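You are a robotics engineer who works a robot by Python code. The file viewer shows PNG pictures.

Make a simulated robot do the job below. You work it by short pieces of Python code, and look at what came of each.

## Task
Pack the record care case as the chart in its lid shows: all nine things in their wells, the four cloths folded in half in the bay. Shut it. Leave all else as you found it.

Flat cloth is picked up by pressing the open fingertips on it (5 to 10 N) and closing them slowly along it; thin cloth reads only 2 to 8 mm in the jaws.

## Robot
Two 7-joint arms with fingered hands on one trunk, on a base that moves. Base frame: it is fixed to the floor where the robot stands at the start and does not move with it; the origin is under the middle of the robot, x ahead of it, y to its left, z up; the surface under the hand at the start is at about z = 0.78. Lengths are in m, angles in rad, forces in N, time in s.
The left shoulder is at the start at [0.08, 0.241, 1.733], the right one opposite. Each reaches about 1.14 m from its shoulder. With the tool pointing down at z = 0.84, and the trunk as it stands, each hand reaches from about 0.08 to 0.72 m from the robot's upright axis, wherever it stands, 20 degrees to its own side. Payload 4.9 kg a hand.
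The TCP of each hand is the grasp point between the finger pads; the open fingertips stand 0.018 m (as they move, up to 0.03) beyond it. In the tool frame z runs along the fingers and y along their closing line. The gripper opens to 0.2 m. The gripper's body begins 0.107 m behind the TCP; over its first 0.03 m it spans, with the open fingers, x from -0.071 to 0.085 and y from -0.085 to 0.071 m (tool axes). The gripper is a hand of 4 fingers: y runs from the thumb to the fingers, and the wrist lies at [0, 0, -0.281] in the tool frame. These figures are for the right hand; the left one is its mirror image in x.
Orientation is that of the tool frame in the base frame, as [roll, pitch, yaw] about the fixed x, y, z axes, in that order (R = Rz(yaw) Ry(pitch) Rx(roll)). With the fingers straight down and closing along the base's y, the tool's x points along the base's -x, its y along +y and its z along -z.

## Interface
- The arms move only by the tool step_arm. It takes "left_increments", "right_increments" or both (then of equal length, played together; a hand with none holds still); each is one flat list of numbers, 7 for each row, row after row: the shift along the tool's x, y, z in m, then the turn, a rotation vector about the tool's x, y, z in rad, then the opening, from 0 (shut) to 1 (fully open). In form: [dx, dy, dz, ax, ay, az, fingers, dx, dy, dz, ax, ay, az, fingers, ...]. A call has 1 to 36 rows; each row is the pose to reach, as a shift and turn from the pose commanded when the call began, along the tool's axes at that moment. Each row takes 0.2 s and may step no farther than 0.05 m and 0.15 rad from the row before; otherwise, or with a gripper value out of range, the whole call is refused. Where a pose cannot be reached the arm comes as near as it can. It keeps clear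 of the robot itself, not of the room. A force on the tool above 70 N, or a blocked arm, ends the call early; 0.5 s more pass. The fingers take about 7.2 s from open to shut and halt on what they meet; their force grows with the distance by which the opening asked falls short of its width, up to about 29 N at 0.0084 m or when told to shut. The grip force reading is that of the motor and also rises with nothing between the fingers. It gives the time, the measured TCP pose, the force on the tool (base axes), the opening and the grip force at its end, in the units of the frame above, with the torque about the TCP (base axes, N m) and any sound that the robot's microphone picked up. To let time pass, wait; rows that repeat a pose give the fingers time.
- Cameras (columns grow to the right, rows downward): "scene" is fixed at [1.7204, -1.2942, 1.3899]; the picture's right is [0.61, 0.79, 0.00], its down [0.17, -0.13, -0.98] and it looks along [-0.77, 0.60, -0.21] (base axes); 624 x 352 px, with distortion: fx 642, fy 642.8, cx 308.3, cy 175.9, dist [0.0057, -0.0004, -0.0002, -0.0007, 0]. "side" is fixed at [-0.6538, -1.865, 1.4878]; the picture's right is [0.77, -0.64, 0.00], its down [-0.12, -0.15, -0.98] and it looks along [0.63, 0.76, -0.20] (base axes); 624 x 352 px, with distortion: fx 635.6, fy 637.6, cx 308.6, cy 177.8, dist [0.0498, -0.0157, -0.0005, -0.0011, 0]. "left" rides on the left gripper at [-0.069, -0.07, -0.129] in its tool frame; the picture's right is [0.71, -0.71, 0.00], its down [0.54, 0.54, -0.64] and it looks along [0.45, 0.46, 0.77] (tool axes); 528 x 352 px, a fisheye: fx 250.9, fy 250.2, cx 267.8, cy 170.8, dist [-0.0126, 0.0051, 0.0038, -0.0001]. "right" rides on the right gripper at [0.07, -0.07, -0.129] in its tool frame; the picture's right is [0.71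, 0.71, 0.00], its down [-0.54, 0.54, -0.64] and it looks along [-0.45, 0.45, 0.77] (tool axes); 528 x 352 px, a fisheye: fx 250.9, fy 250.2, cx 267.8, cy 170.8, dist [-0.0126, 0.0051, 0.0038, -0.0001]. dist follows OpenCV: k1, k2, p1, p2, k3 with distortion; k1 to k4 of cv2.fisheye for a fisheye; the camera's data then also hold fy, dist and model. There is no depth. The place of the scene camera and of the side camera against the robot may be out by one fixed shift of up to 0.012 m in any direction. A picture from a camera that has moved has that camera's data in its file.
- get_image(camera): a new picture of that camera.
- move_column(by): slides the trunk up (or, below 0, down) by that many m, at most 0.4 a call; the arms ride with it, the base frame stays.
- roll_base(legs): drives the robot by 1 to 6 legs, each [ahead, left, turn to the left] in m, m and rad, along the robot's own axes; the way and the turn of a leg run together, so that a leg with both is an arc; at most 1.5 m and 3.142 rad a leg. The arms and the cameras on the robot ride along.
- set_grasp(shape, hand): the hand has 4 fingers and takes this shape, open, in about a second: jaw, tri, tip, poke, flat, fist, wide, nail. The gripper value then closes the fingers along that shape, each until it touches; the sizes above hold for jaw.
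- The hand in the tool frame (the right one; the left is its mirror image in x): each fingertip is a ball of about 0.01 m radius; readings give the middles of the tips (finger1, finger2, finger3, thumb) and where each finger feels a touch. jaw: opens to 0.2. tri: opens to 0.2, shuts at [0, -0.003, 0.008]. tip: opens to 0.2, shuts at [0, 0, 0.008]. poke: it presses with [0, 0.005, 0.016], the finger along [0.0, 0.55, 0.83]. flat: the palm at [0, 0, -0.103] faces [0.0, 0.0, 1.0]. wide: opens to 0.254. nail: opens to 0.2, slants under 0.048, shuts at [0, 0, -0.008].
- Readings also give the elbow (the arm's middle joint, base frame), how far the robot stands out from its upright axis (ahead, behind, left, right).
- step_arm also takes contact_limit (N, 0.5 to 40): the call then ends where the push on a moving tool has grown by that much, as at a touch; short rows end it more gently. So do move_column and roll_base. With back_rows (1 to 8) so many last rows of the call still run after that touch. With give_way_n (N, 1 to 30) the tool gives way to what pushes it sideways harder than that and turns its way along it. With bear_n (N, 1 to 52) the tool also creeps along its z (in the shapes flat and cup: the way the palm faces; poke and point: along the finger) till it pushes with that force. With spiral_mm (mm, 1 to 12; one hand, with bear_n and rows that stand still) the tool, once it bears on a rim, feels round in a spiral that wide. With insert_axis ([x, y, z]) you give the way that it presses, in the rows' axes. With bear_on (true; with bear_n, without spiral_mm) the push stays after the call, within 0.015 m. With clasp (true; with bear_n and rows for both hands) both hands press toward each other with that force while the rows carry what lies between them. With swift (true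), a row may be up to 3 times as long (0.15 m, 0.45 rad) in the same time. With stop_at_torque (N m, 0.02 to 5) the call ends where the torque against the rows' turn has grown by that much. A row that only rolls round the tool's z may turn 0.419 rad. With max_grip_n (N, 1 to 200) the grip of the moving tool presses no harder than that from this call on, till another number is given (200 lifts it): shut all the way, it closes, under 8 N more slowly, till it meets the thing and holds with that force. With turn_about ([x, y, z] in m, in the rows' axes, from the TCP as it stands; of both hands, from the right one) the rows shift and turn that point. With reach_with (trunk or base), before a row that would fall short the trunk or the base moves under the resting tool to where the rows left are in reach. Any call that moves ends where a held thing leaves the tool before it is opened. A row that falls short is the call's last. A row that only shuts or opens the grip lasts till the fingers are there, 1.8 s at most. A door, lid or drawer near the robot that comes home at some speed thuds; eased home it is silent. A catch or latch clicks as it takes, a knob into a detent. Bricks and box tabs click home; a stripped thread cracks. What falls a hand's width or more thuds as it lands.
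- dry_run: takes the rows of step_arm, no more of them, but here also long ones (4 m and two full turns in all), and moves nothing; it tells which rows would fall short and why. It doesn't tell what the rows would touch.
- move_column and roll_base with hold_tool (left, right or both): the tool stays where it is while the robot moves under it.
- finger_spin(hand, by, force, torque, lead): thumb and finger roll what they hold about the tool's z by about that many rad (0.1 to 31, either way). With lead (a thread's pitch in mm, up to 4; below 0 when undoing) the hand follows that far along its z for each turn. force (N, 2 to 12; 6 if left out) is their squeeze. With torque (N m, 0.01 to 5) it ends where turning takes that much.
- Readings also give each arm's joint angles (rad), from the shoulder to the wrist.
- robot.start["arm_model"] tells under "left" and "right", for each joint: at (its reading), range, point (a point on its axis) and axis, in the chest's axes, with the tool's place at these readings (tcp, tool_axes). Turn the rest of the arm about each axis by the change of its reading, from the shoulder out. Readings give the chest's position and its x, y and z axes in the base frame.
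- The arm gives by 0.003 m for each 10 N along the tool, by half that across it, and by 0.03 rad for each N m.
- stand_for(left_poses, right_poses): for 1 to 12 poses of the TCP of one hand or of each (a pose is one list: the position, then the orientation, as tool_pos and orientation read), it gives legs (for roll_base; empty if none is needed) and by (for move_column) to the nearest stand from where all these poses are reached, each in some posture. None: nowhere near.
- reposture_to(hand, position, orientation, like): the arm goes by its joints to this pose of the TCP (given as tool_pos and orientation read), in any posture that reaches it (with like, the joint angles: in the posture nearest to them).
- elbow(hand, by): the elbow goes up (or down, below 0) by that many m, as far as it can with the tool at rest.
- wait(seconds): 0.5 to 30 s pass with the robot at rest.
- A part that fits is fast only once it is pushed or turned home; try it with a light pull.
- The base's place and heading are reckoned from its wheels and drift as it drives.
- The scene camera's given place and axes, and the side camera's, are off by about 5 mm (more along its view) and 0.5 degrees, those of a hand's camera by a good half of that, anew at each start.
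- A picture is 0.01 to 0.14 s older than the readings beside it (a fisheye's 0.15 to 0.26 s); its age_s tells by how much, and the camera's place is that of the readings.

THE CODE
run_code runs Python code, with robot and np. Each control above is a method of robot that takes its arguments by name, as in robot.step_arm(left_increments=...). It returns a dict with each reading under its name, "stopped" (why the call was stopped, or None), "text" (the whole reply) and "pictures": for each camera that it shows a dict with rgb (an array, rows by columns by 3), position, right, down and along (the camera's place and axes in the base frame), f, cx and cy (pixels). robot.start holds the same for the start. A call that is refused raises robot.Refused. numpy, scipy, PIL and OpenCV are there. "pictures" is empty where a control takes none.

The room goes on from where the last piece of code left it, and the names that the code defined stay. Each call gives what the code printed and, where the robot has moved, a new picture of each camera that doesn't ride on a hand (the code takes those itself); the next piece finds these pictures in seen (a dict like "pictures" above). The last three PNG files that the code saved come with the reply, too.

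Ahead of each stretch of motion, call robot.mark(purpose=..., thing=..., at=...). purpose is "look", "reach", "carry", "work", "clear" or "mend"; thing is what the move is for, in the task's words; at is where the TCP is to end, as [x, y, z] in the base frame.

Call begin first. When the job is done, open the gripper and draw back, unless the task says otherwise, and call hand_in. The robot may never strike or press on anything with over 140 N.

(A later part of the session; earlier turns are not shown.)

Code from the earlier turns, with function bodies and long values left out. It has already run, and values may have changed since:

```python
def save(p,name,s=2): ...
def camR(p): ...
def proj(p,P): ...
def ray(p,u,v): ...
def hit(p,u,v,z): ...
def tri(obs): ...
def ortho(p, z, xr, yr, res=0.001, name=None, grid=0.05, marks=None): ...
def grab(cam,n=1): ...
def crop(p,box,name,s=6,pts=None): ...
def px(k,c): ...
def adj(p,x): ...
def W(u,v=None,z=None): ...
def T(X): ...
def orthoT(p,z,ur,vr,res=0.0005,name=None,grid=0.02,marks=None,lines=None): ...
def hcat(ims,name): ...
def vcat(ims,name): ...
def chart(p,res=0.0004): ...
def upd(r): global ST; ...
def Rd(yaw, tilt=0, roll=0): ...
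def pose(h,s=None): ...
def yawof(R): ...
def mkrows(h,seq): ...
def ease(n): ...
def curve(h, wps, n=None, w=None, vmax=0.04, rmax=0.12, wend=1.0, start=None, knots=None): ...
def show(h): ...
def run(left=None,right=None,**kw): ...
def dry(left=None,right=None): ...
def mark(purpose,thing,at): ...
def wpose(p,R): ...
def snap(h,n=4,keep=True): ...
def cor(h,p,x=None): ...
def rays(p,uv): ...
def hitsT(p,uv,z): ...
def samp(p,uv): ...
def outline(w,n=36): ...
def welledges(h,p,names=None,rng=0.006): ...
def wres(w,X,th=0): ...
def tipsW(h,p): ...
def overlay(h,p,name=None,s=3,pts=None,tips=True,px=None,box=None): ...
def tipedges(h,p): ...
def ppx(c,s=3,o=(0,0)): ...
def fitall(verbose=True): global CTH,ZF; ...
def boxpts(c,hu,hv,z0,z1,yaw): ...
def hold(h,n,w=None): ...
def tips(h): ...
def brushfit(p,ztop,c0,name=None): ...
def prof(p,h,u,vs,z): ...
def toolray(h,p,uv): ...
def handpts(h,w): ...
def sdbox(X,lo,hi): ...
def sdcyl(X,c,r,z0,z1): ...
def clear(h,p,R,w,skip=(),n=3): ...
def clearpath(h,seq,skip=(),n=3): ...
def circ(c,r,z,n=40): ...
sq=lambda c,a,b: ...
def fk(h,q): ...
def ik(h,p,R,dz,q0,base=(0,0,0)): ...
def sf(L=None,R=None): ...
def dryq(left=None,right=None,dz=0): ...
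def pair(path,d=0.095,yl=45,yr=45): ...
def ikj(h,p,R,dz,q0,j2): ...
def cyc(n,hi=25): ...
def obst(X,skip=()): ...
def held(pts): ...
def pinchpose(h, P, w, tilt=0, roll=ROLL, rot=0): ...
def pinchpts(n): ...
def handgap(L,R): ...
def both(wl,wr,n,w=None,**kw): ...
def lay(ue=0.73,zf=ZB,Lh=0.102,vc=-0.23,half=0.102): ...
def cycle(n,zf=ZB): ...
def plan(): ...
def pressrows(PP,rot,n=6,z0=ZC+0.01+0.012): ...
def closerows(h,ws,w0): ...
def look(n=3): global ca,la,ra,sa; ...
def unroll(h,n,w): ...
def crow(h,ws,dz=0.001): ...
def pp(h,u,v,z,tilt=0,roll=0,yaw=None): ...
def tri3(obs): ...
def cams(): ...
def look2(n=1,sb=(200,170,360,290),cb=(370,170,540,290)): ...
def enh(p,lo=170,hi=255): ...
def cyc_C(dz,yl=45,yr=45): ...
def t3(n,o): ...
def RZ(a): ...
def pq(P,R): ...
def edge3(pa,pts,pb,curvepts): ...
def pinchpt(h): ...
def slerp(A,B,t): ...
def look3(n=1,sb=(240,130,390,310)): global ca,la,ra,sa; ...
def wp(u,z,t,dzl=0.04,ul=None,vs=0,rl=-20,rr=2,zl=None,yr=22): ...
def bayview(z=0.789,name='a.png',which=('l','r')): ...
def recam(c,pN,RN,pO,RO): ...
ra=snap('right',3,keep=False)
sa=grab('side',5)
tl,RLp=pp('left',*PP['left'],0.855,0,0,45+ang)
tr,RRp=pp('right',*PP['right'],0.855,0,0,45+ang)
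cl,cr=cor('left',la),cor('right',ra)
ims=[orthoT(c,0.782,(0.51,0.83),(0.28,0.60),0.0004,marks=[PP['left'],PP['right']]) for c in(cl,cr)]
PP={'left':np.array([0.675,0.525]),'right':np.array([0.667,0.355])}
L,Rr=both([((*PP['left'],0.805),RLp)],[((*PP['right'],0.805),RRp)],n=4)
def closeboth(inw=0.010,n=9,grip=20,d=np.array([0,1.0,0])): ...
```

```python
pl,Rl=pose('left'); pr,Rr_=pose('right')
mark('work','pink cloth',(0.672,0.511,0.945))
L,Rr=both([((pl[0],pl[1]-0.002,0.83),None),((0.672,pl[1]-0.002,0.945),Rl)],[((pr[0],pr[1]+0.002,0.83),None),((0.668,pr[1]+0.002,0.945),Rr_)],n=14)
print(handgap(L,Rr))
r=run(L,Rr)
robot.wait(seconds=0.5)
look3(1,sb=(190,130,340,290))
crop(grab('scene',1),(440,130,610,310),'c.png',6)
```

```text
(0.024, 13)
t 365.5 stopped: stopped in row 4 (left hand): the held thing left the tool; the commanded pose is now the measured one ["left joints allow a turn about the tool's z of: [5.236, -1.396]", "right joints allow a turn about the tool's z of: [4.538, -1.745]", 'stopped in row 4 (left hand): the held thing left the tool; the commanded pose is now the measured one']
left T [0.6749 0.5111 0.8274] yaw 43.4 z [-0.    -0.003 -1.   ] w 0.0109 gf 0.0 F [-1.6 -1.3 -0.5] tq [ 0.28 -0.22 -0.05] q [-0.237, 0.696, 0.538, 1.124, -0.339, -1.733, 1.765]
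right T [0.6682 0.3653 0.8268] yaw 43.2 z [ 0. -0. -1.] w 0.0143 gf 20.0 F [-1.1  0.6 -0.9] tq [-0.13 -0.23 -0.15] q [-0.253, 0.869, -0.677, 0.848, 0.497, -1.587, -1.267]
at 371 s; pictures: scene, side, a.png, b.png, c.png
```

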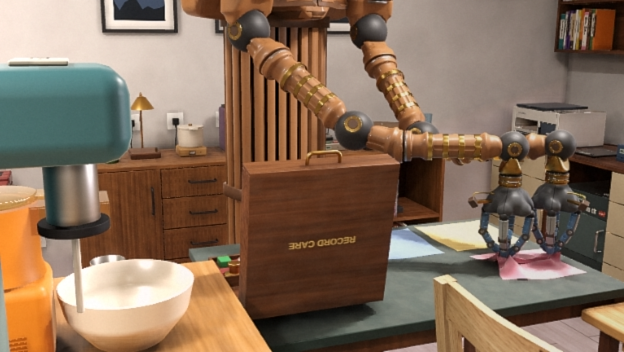

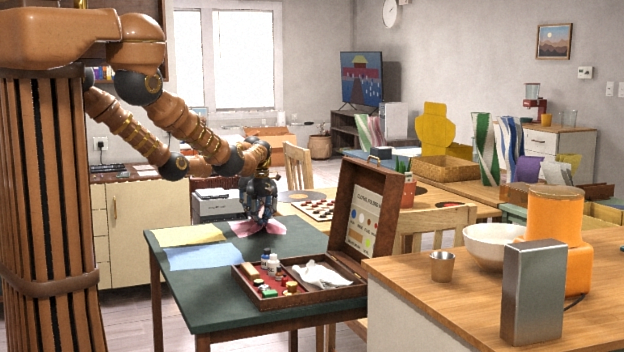

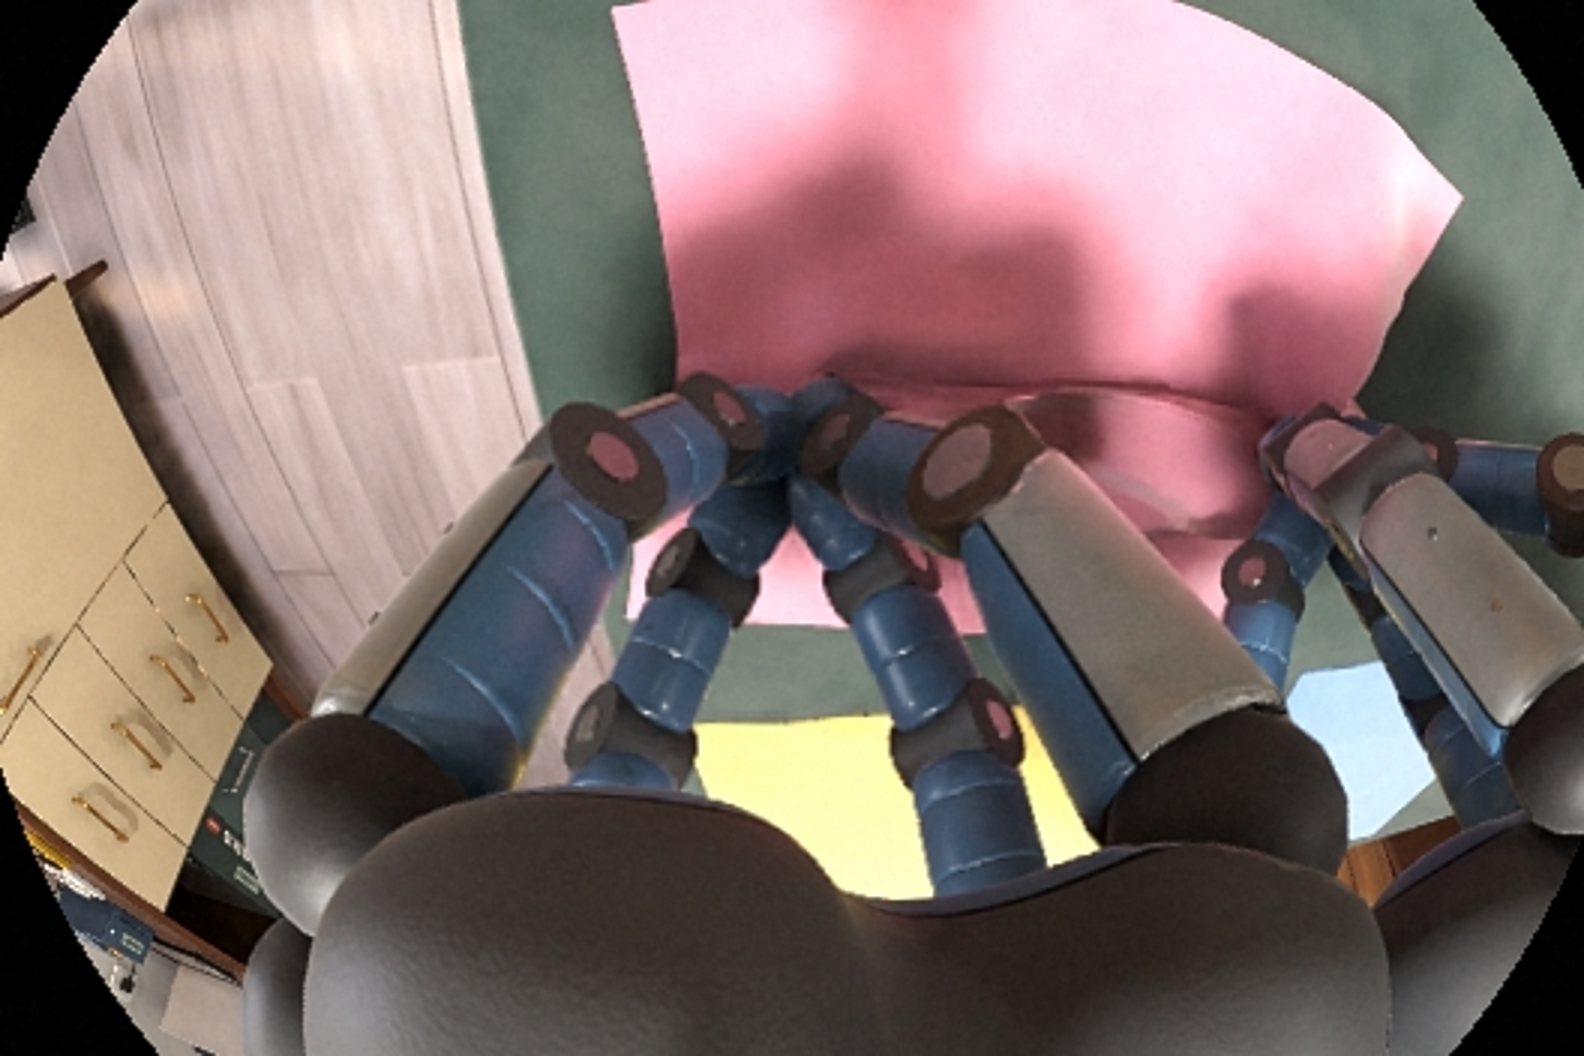

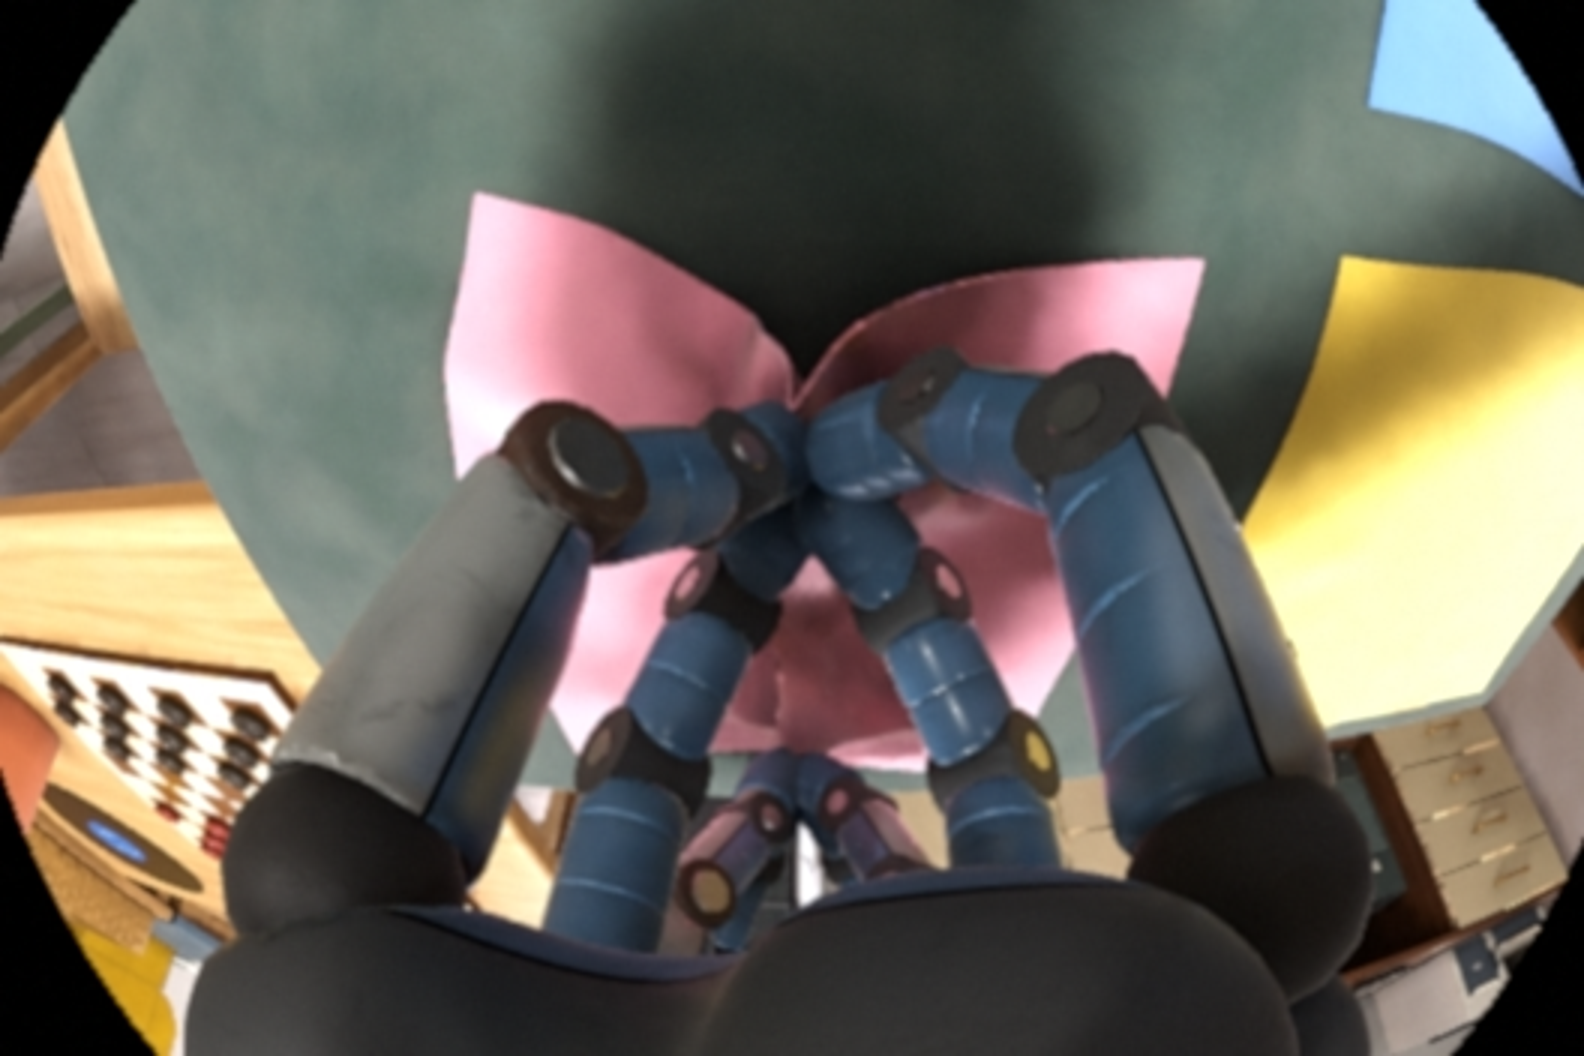

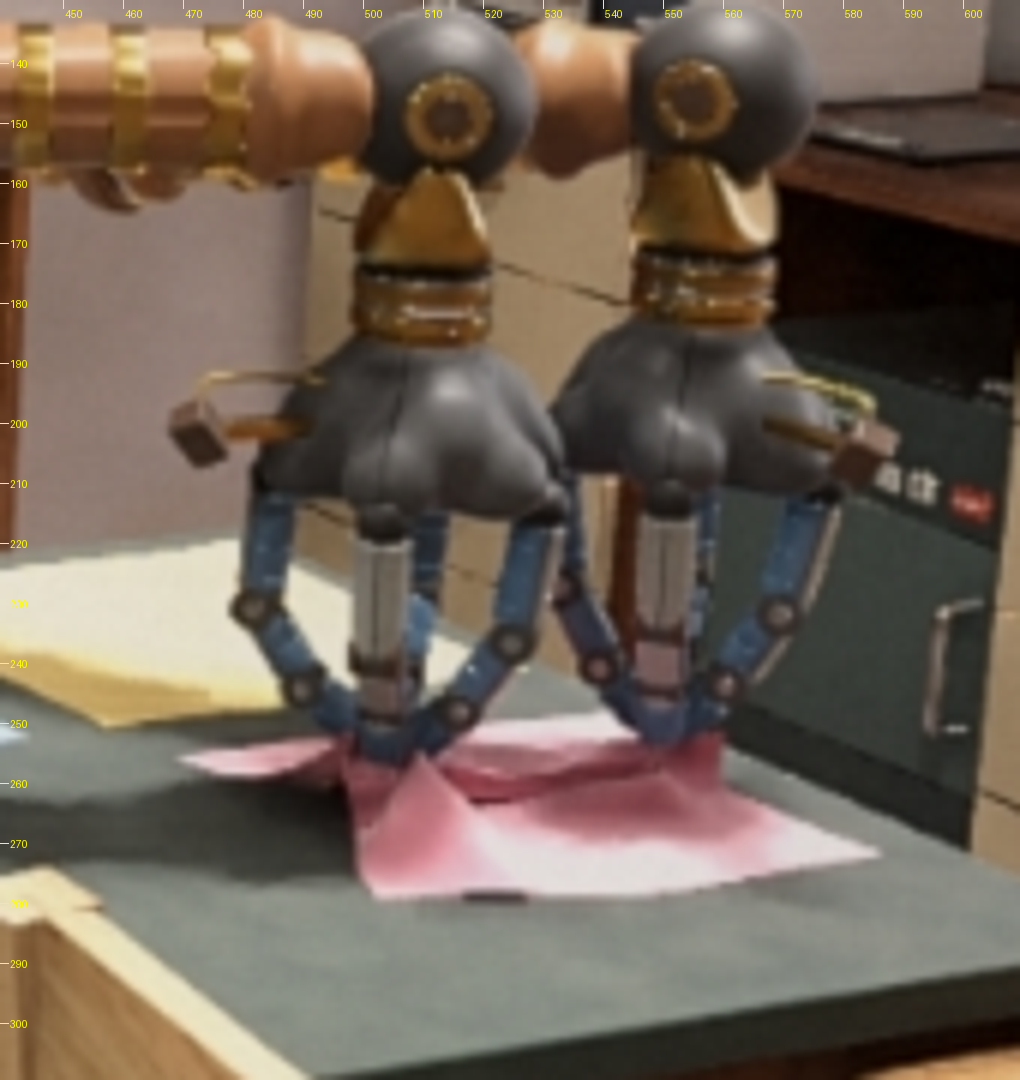

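```python
r=upd(robot.wait(seconds=0.5)); show('left'); show('right'); tips('left'); tips('right')
look3(2,sb=(200,180,310,250))
ca=grab('scene',3)
crop(ca,(460,225,600,290),'a.png',11)
crop(la,(190,70,470,230),'b.png',5)
```

```text
left T [0.675  0.5111 0.8269] yaw 43.4 z [-0.003 -0.002 -1.   ] w 0.0 gf 20.0 F [-1.7 -1.2 -0.3] tq [ 0.25 -0.26 -0.05] q [-0.237, 0.696, 0.538, 1.122, -0.339, -1.733, 1.765]
right T [0.6683 0.3653 0.8271] yaw 43.2 z [-0.001 -0.002 -1.   ] w 0.0123 gf 19.9 F [-1.2  0.1 -0.5] tq [-0.04 -0.23 -0.15] q [-0.253, 0.871, -0.677, 0.848, 0.497, -1.588, -1.269]
tips [[-0.0085, 0.0022, 0.0084], [-0.0001, 0.0121, 0.0083], [0.0092, 0.0019, 0.0078], [-0.0005, -0.0076, 0.0101]]
tips [[0.015, 0.0012, 0.0016], [0.0033, 0.0093, 0.0004], [-0.01, 0.0061, 0.008], [0.0001, -0.0064, 0.0064]]
at 382 s; pictures: scene, side, c.png, a.png, b.png
```

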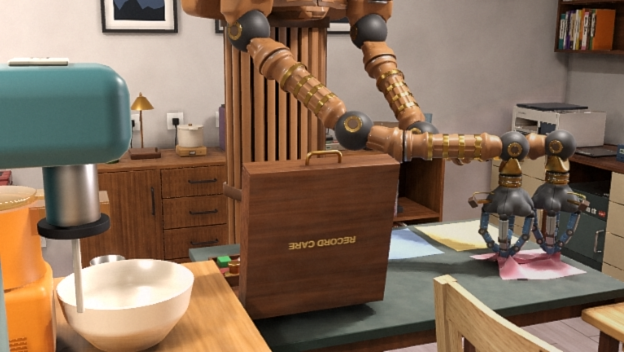

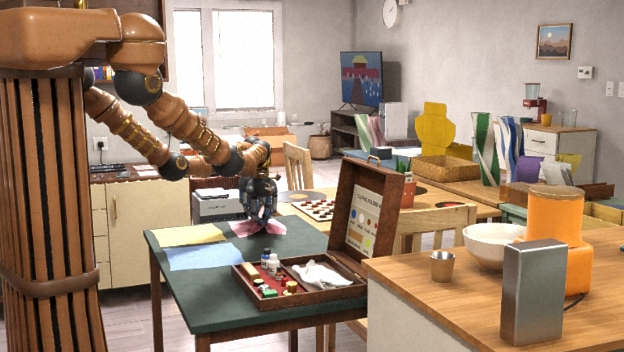

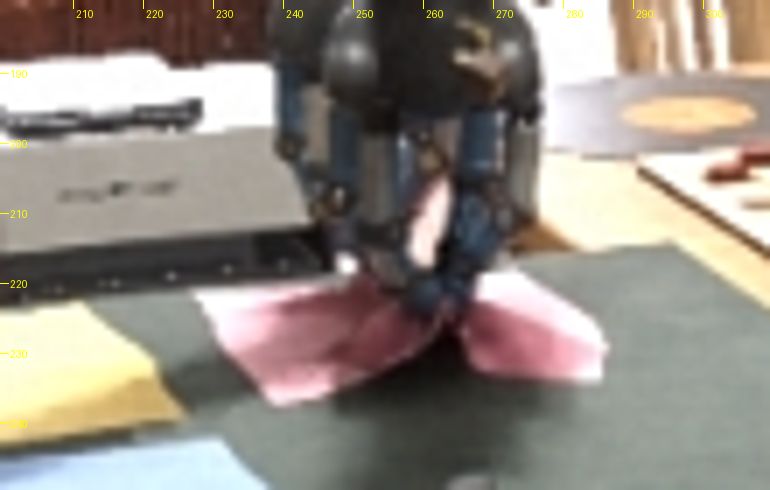

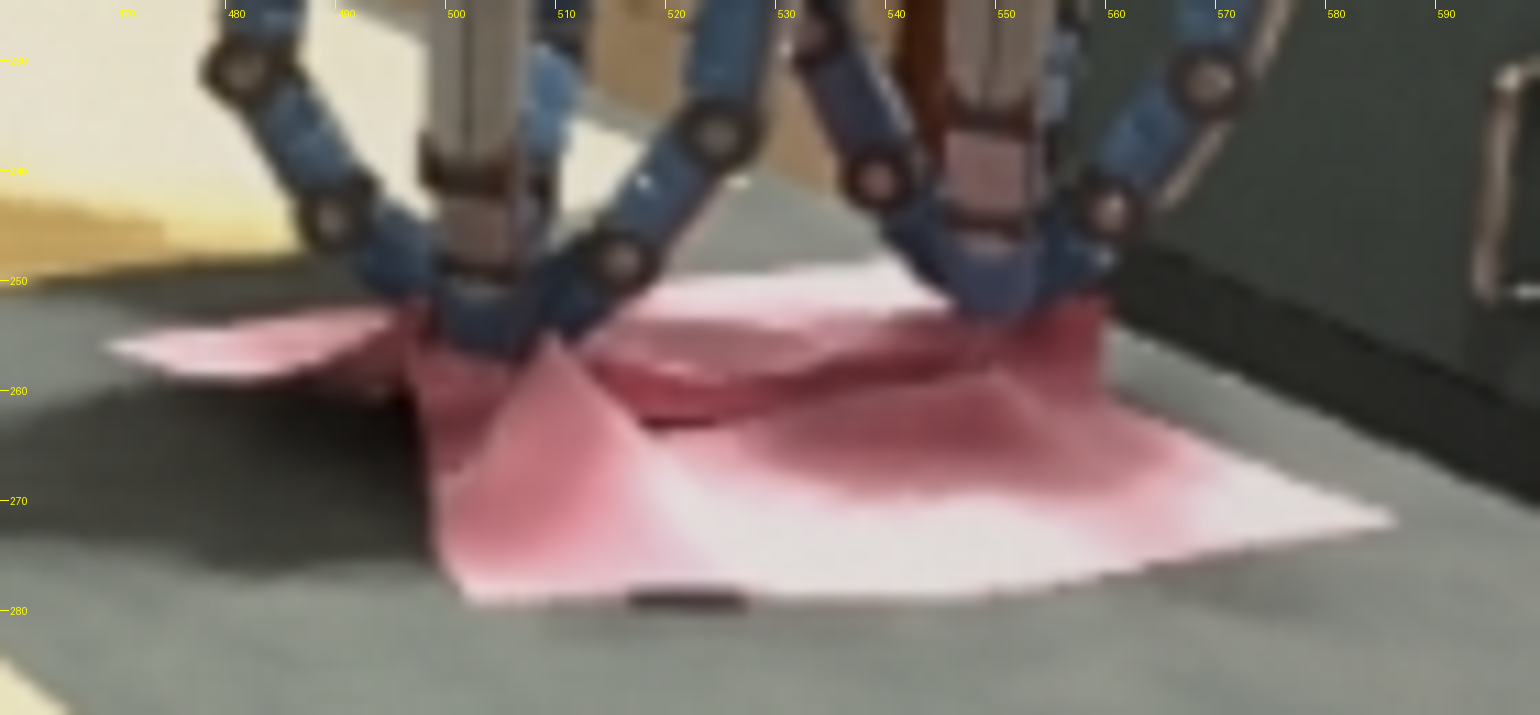

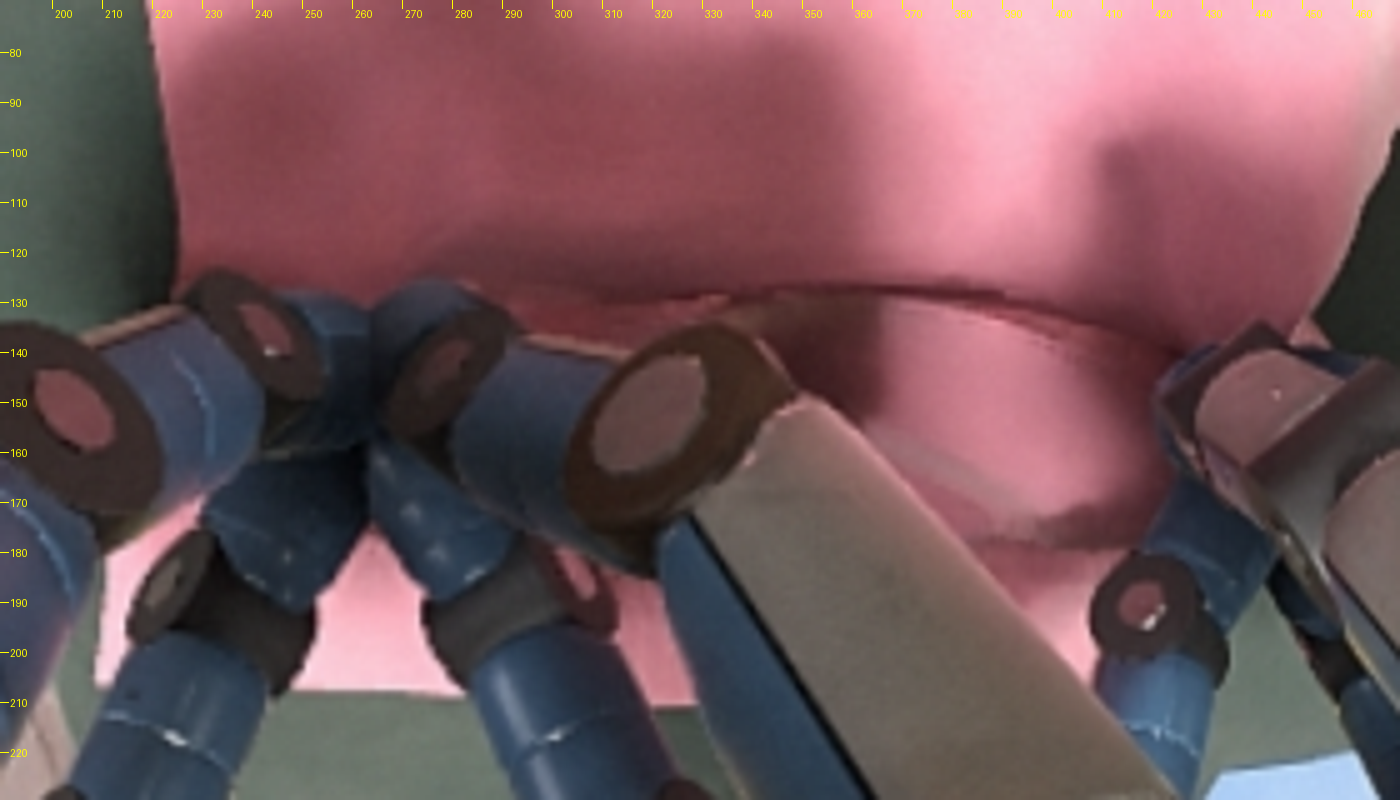

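```python
pl,Rl=pose('left'); pr,Rr_=pose('right')
mark('mend','pink cloth',(0.675,0.517,0.80))
L=[(pl+np.array([0,0.002,-0.001])*(i+1),Rl,0.042/0.2) for i in range(3)]+[(pl+np.array([0,0.006,-0.003]),Rl,0.042/0.2)]
Rr=[(pr+np.array([0,-0.002,-0.003])*(i+1),Rr_,0.042/0.2) for i in range(3)]+[(pr+np.array([0,-0.006,-0.009]),Rr_,0.042/0.2)]
print(handgap(L,Rr))
r=run(L,Rr)
robot.wait(seconds=0.5)
look3(1,sb=(200,180,310,250))
ca=grab('scene',1)
crop(ca,(460,225,600,290),'c.png',11)
```

```text
(0.0211, 0)
t 383.9 stopped: None ["left joints allow a turn about the tool's z of: [5.236, -1.396]", "right joints allow a turn about the tool's z of: [4.538, -1.745]"]
left T [0.6752 0.5167 0.8245] yaw 43.4 z [-0.003 -0.002 -1.   ] w 0.0416 gf 0.1 F [-1.3 -1.2  0.4] tq [ 0.21 -0.3   0.13] q [-0.225, 0.702, 0.538, 1.107, -0.34, -1.723, 1.758]
right T [0.6679 0.3591 0.8177] yaw 43.2 z [-0.001 -0.002 -1.   ] w 0.0427 gf 0.1 F [-0.6 -0.1  1.3] tq [-0.06 -0.08 -0.11] q [-0.243, 0.855, -0.681, 0.855, 0.492, -1.58, -1.272]
at 384 s; pictures: scene, side, a.png, b.png, c.png
```

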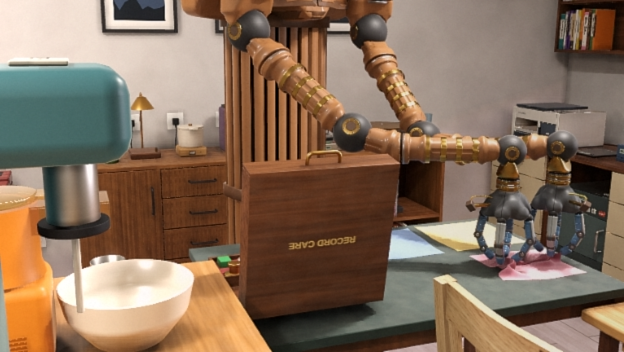

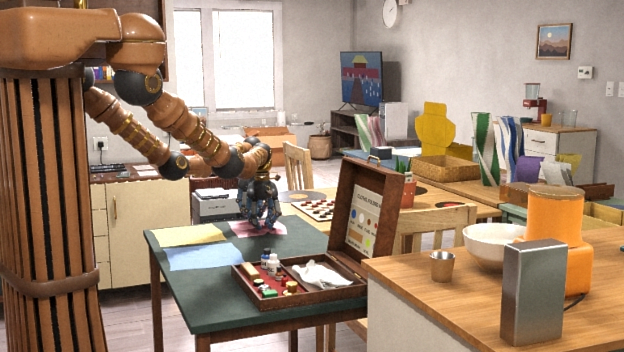

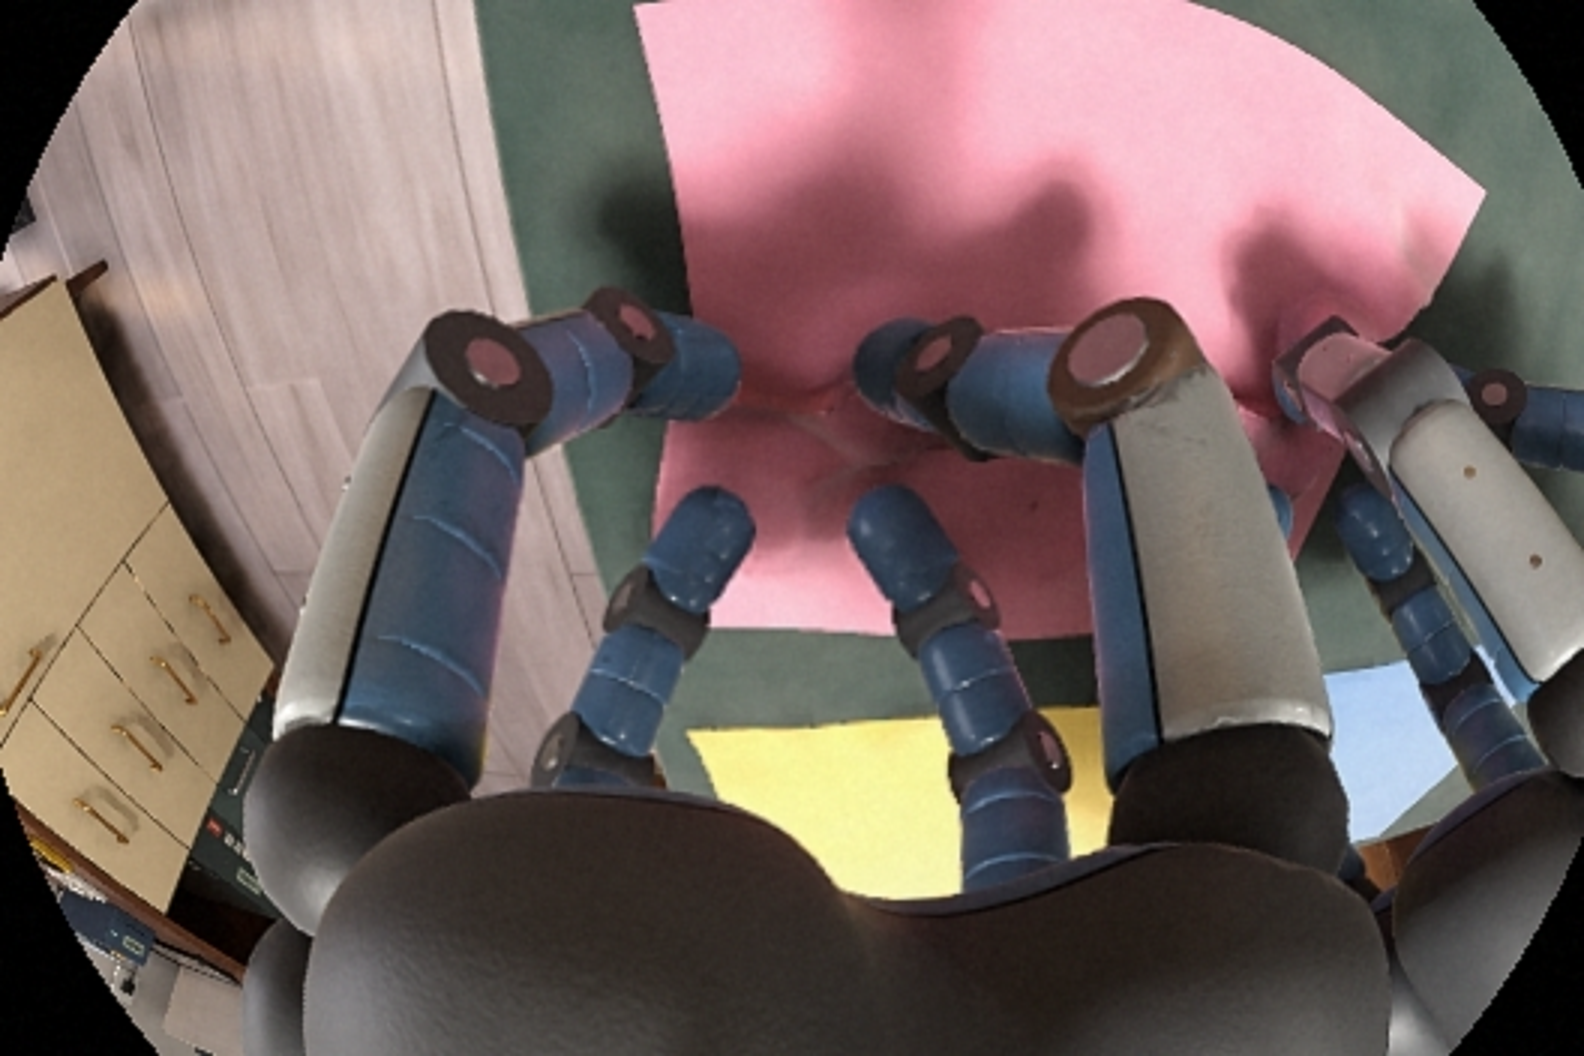

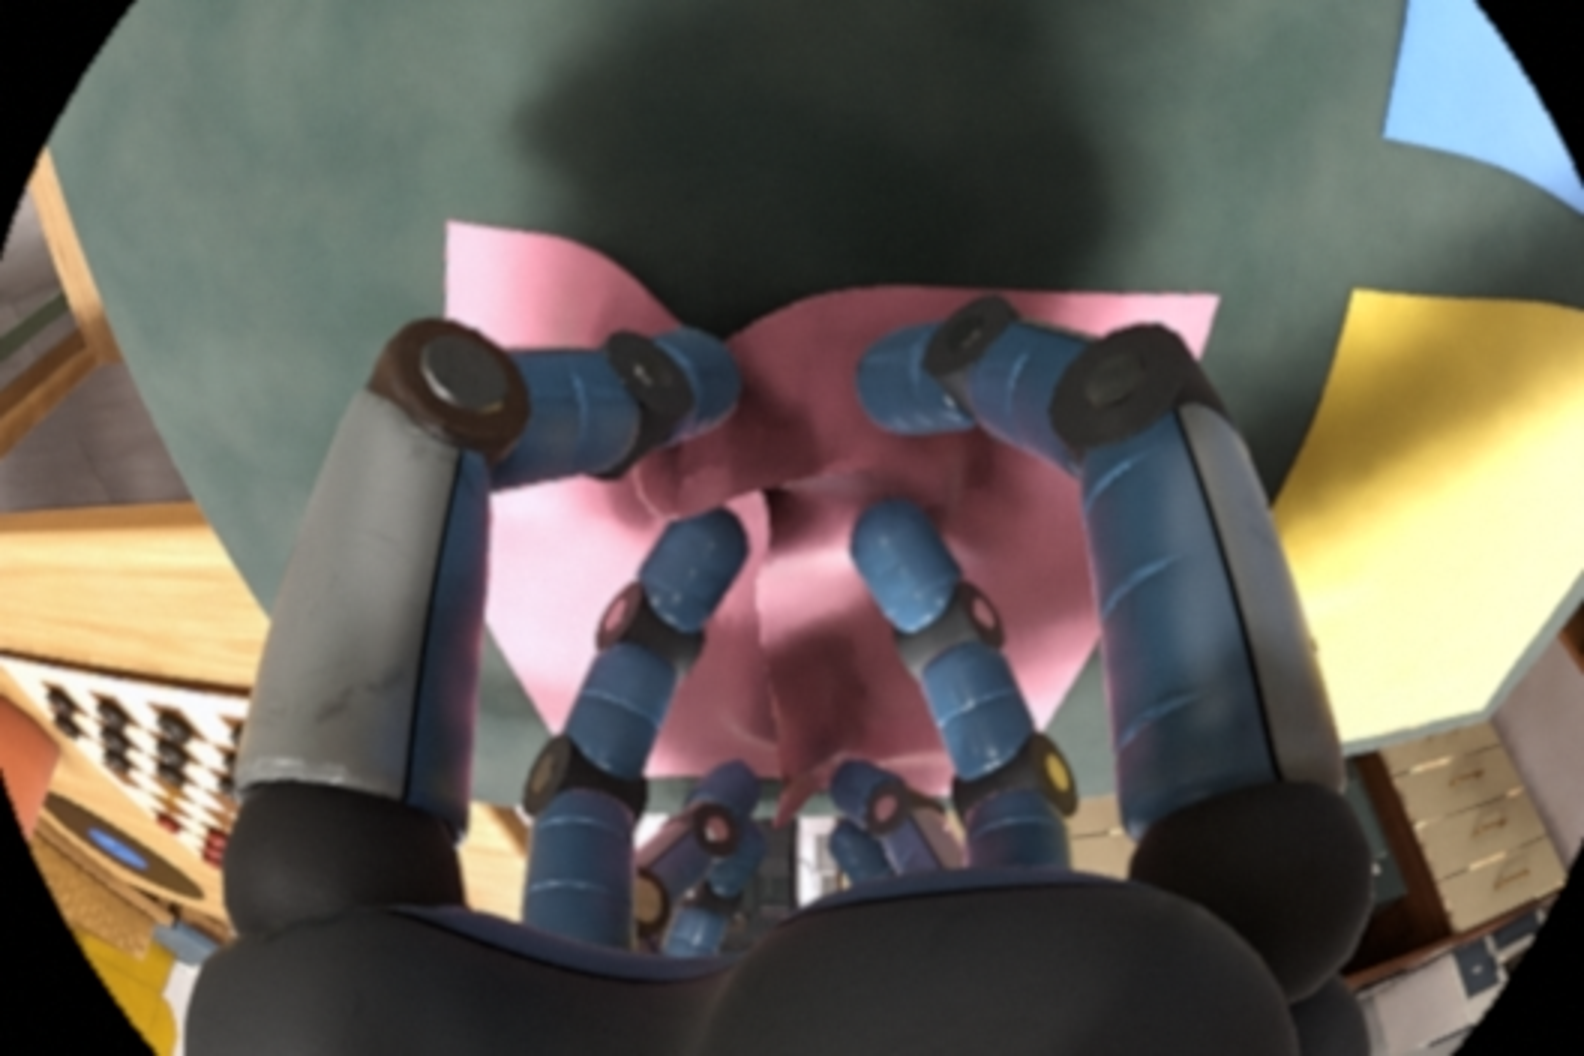

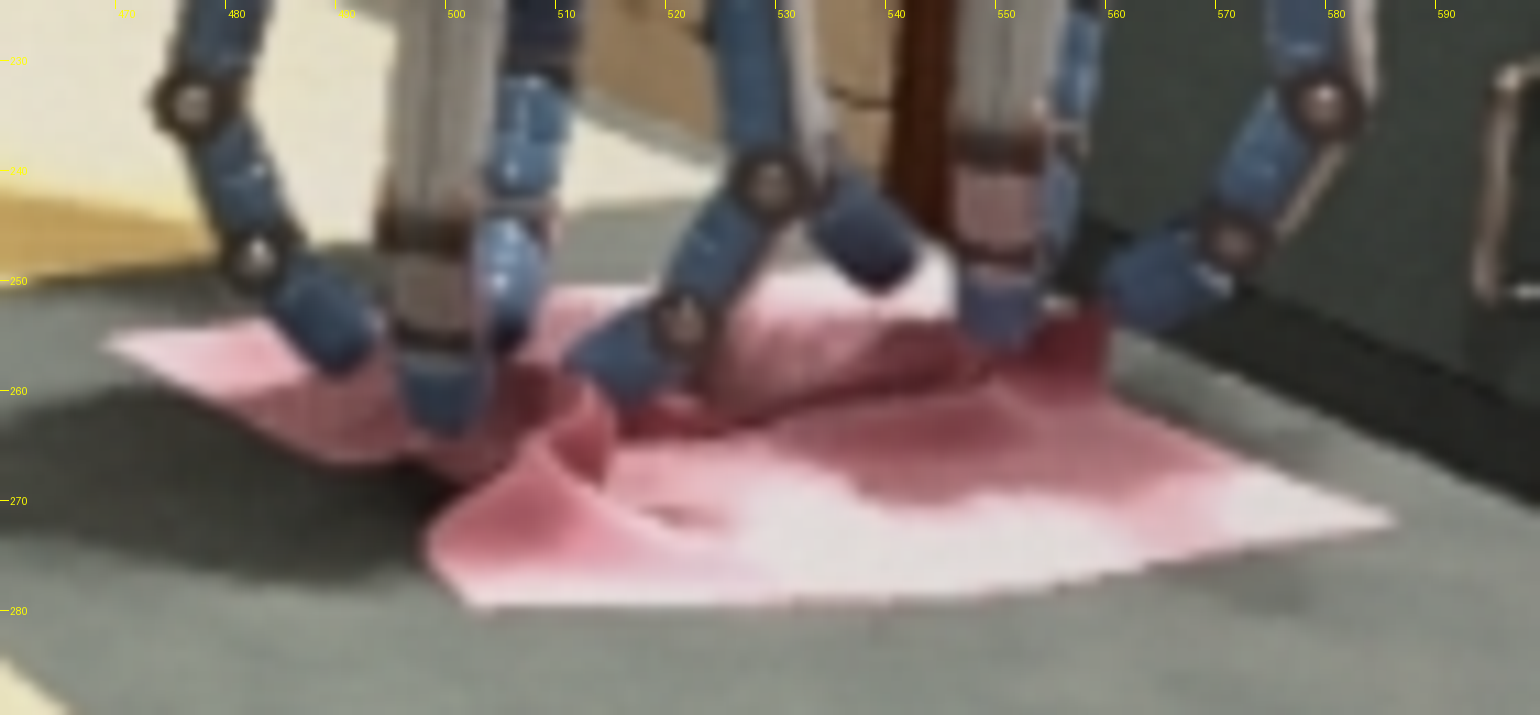

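```python
look3(2,sb=(200,180,310,250)); ca=grab('scene',2)
cl,cr,cs,cc=cams()
ims=[orthoT(c,0.784,(0.54,0.80),(0.29,0.59),0.0004) for c in(cl,cr)]
hcat(ims,'a.png')
crop(ra,(140,60,420,280),'b.png',5)
crop(sa,(215,200,305,245),'c.png',16)
print(tri3([(cr,(220,171.7)),(cc,(515,266))]), tri3([(cr,(260,275)),(cc,(560,252))]), tri3([(cl,(222,141)),(cc,(560,252))]))
```

```text
(array([0.7095, 0.3989, 0.7792]), [0.0006, 0.0006]) (array([0.6845, 0.5902, 0.7845]), [0.0013, 0.0013]) (array([0.6923, 0.5594, 0.8011]), [0.0185, 0.0185])
at 384 s; pictures: a.png, b.png, c.png
```

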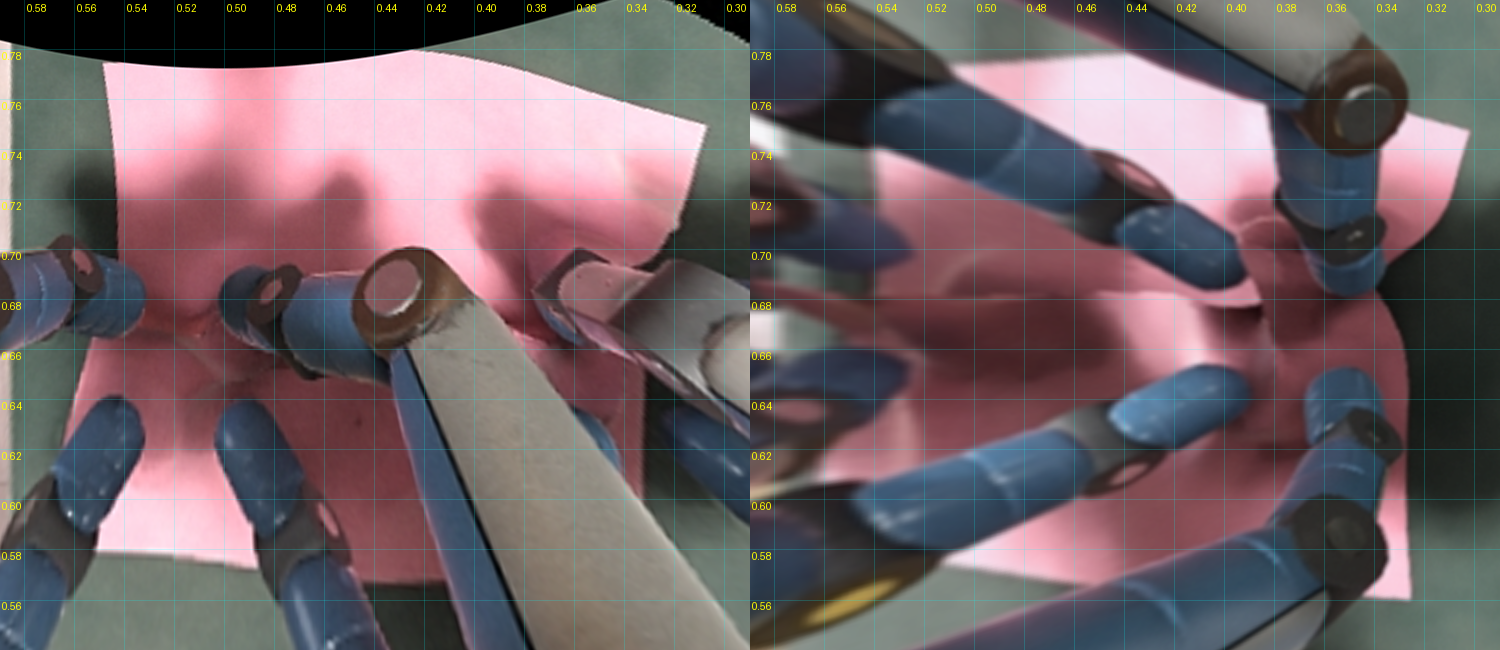

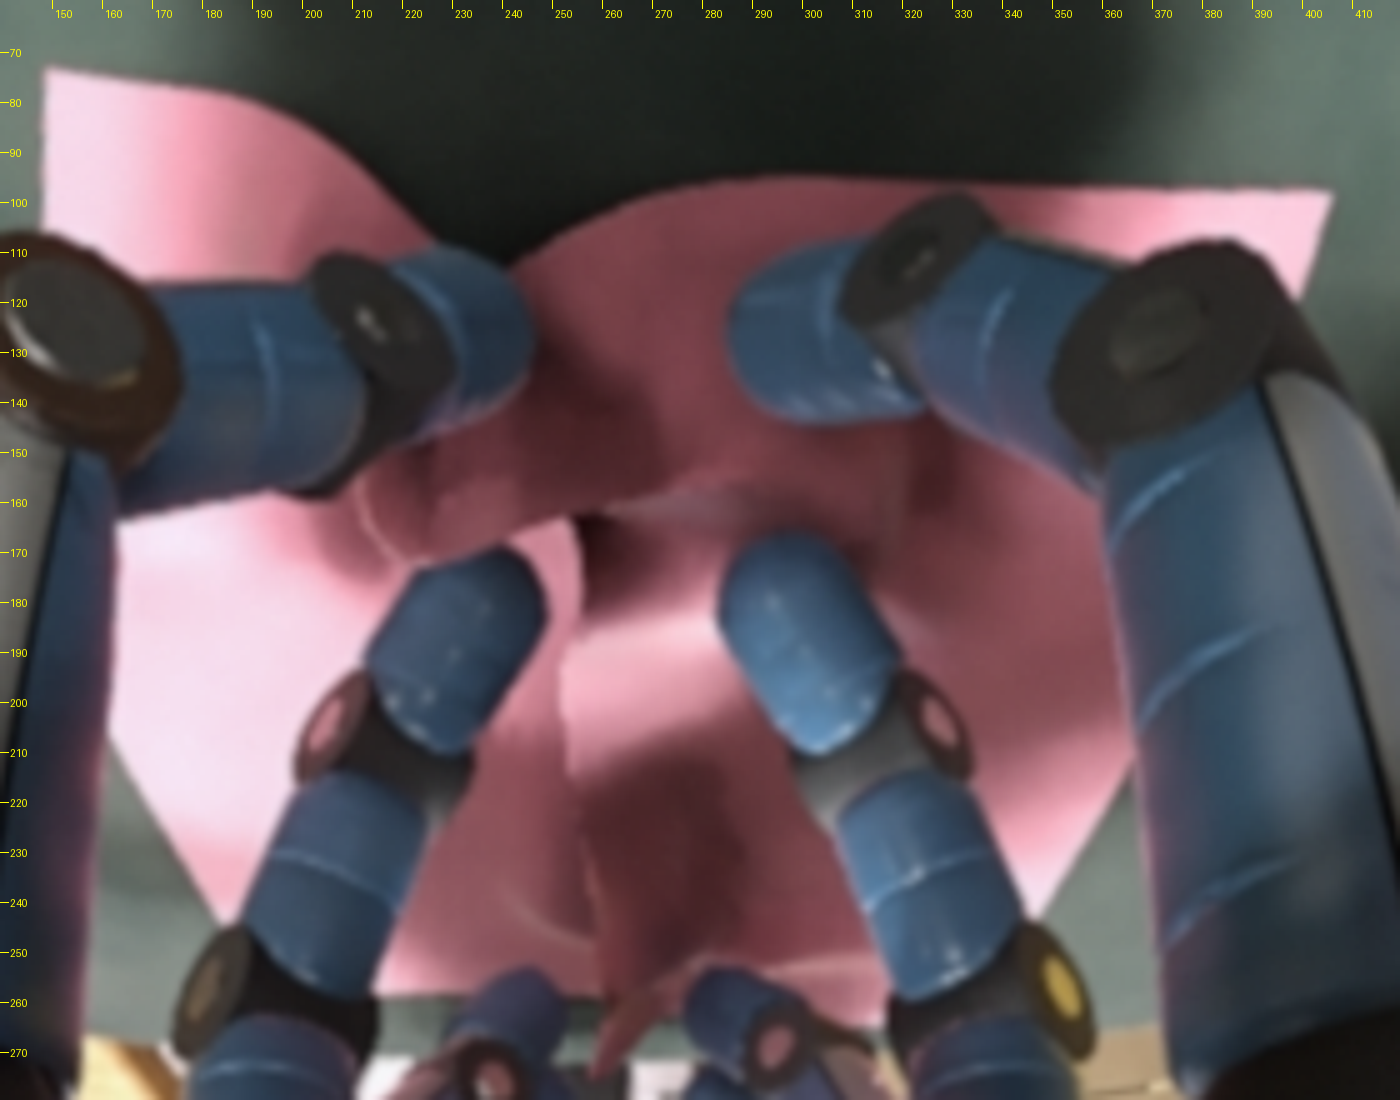

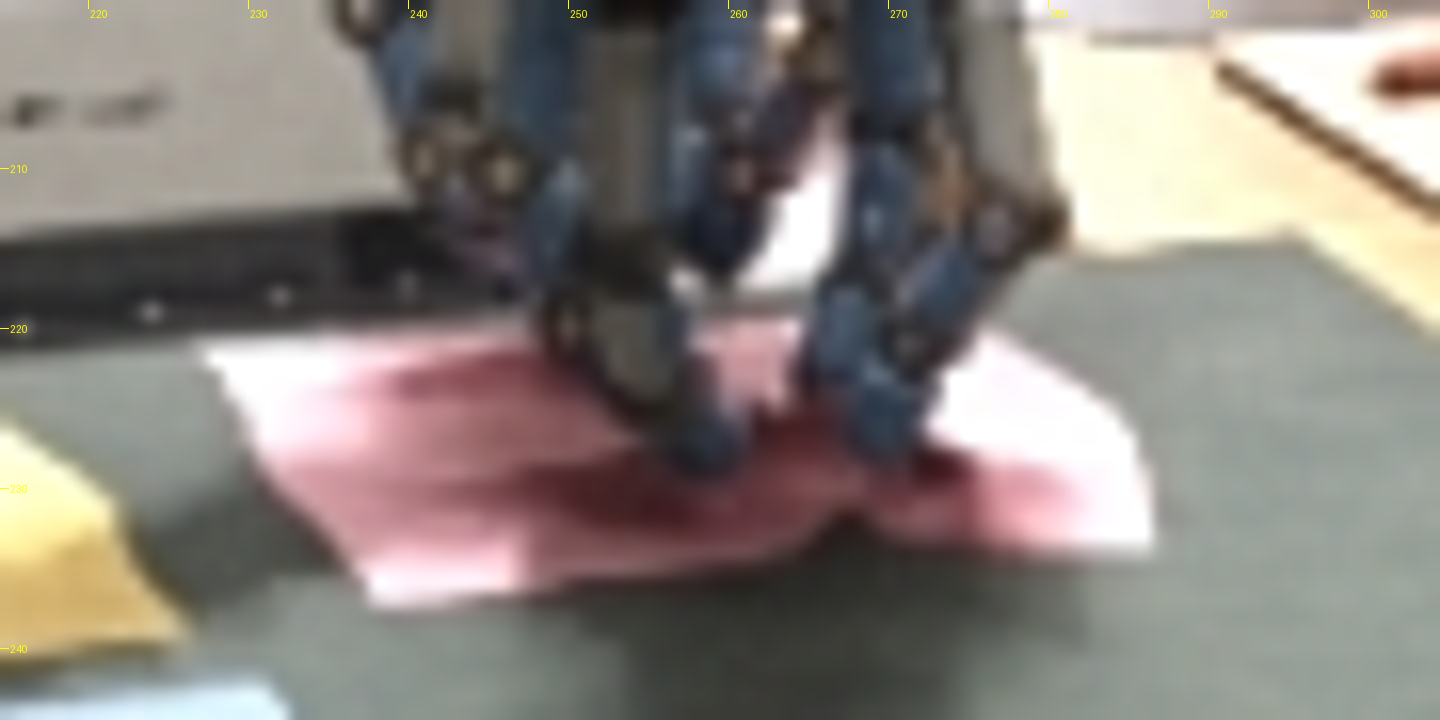

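```python
def tipoff(h,R,w):
    r=w/2+0.01
    X=np.array([[r,0,0.008],[0,r,0.008],[-r,0,0.008],[0,-r,0.008]])@R.T
    return X[np.argmin(X[:,2])],X
Rp=Rd(43,14,11)
o,X=tipoff('right',Rp,0.042); print(X.round(4))
t0=np.array([0.733,0.327,0.797])-o; t1=t0+np.array([0.04,-0.004,0])
print(t0,t1,dryq(None,[(t0,Rp),(t0-[0,0,0.008],Rp),(t1-[0,0,0.008],Rp)]))
pl,Rl=pose('left'); pr,Rr_=pose('right')
L,Rr=both([((0.677,0.530,0.818),None),((0.677,0.530,0.805),Rl)],[((pr[0]+0.02,pr[1]-0.003,0.838),None),(t0+[-0.004,0,0.022],Rp),(t0,Rp)],n=7)
print(len(L),handgap(L,Rr)); dry(L,Rr);
```

```text
[[-0.0191 -0.0192 -0.017 ]
 [-0.0197  0.0238 -0.0085]
 [ 0.0229  0.0223  0.0018]
 [ 0.0235 -0.0207 -0.0067]]
[0.75212276 0.34622704 0.81401884] [0.79212276 0.34222704 0.81401884] every row is in reach
7 (0.0338, 0)
every row is in reach
left fingertips at the last pose, as now bent (base frame): [[0.835, 0.308, 0.797], [0.795, 0.322, 0.797], [0.779, 0.282, 0.797], [0.821, 0.267, 0.797]]
right fingertips at the last pose, as now bent (base frame): [[0.798, 0.084, 0.797], [0.811, 0.125, 0.806], [0.851, 0.111, 0.816], [0.838, 0.07, 0.807]]
at 384 s; pictures: scene, side
```

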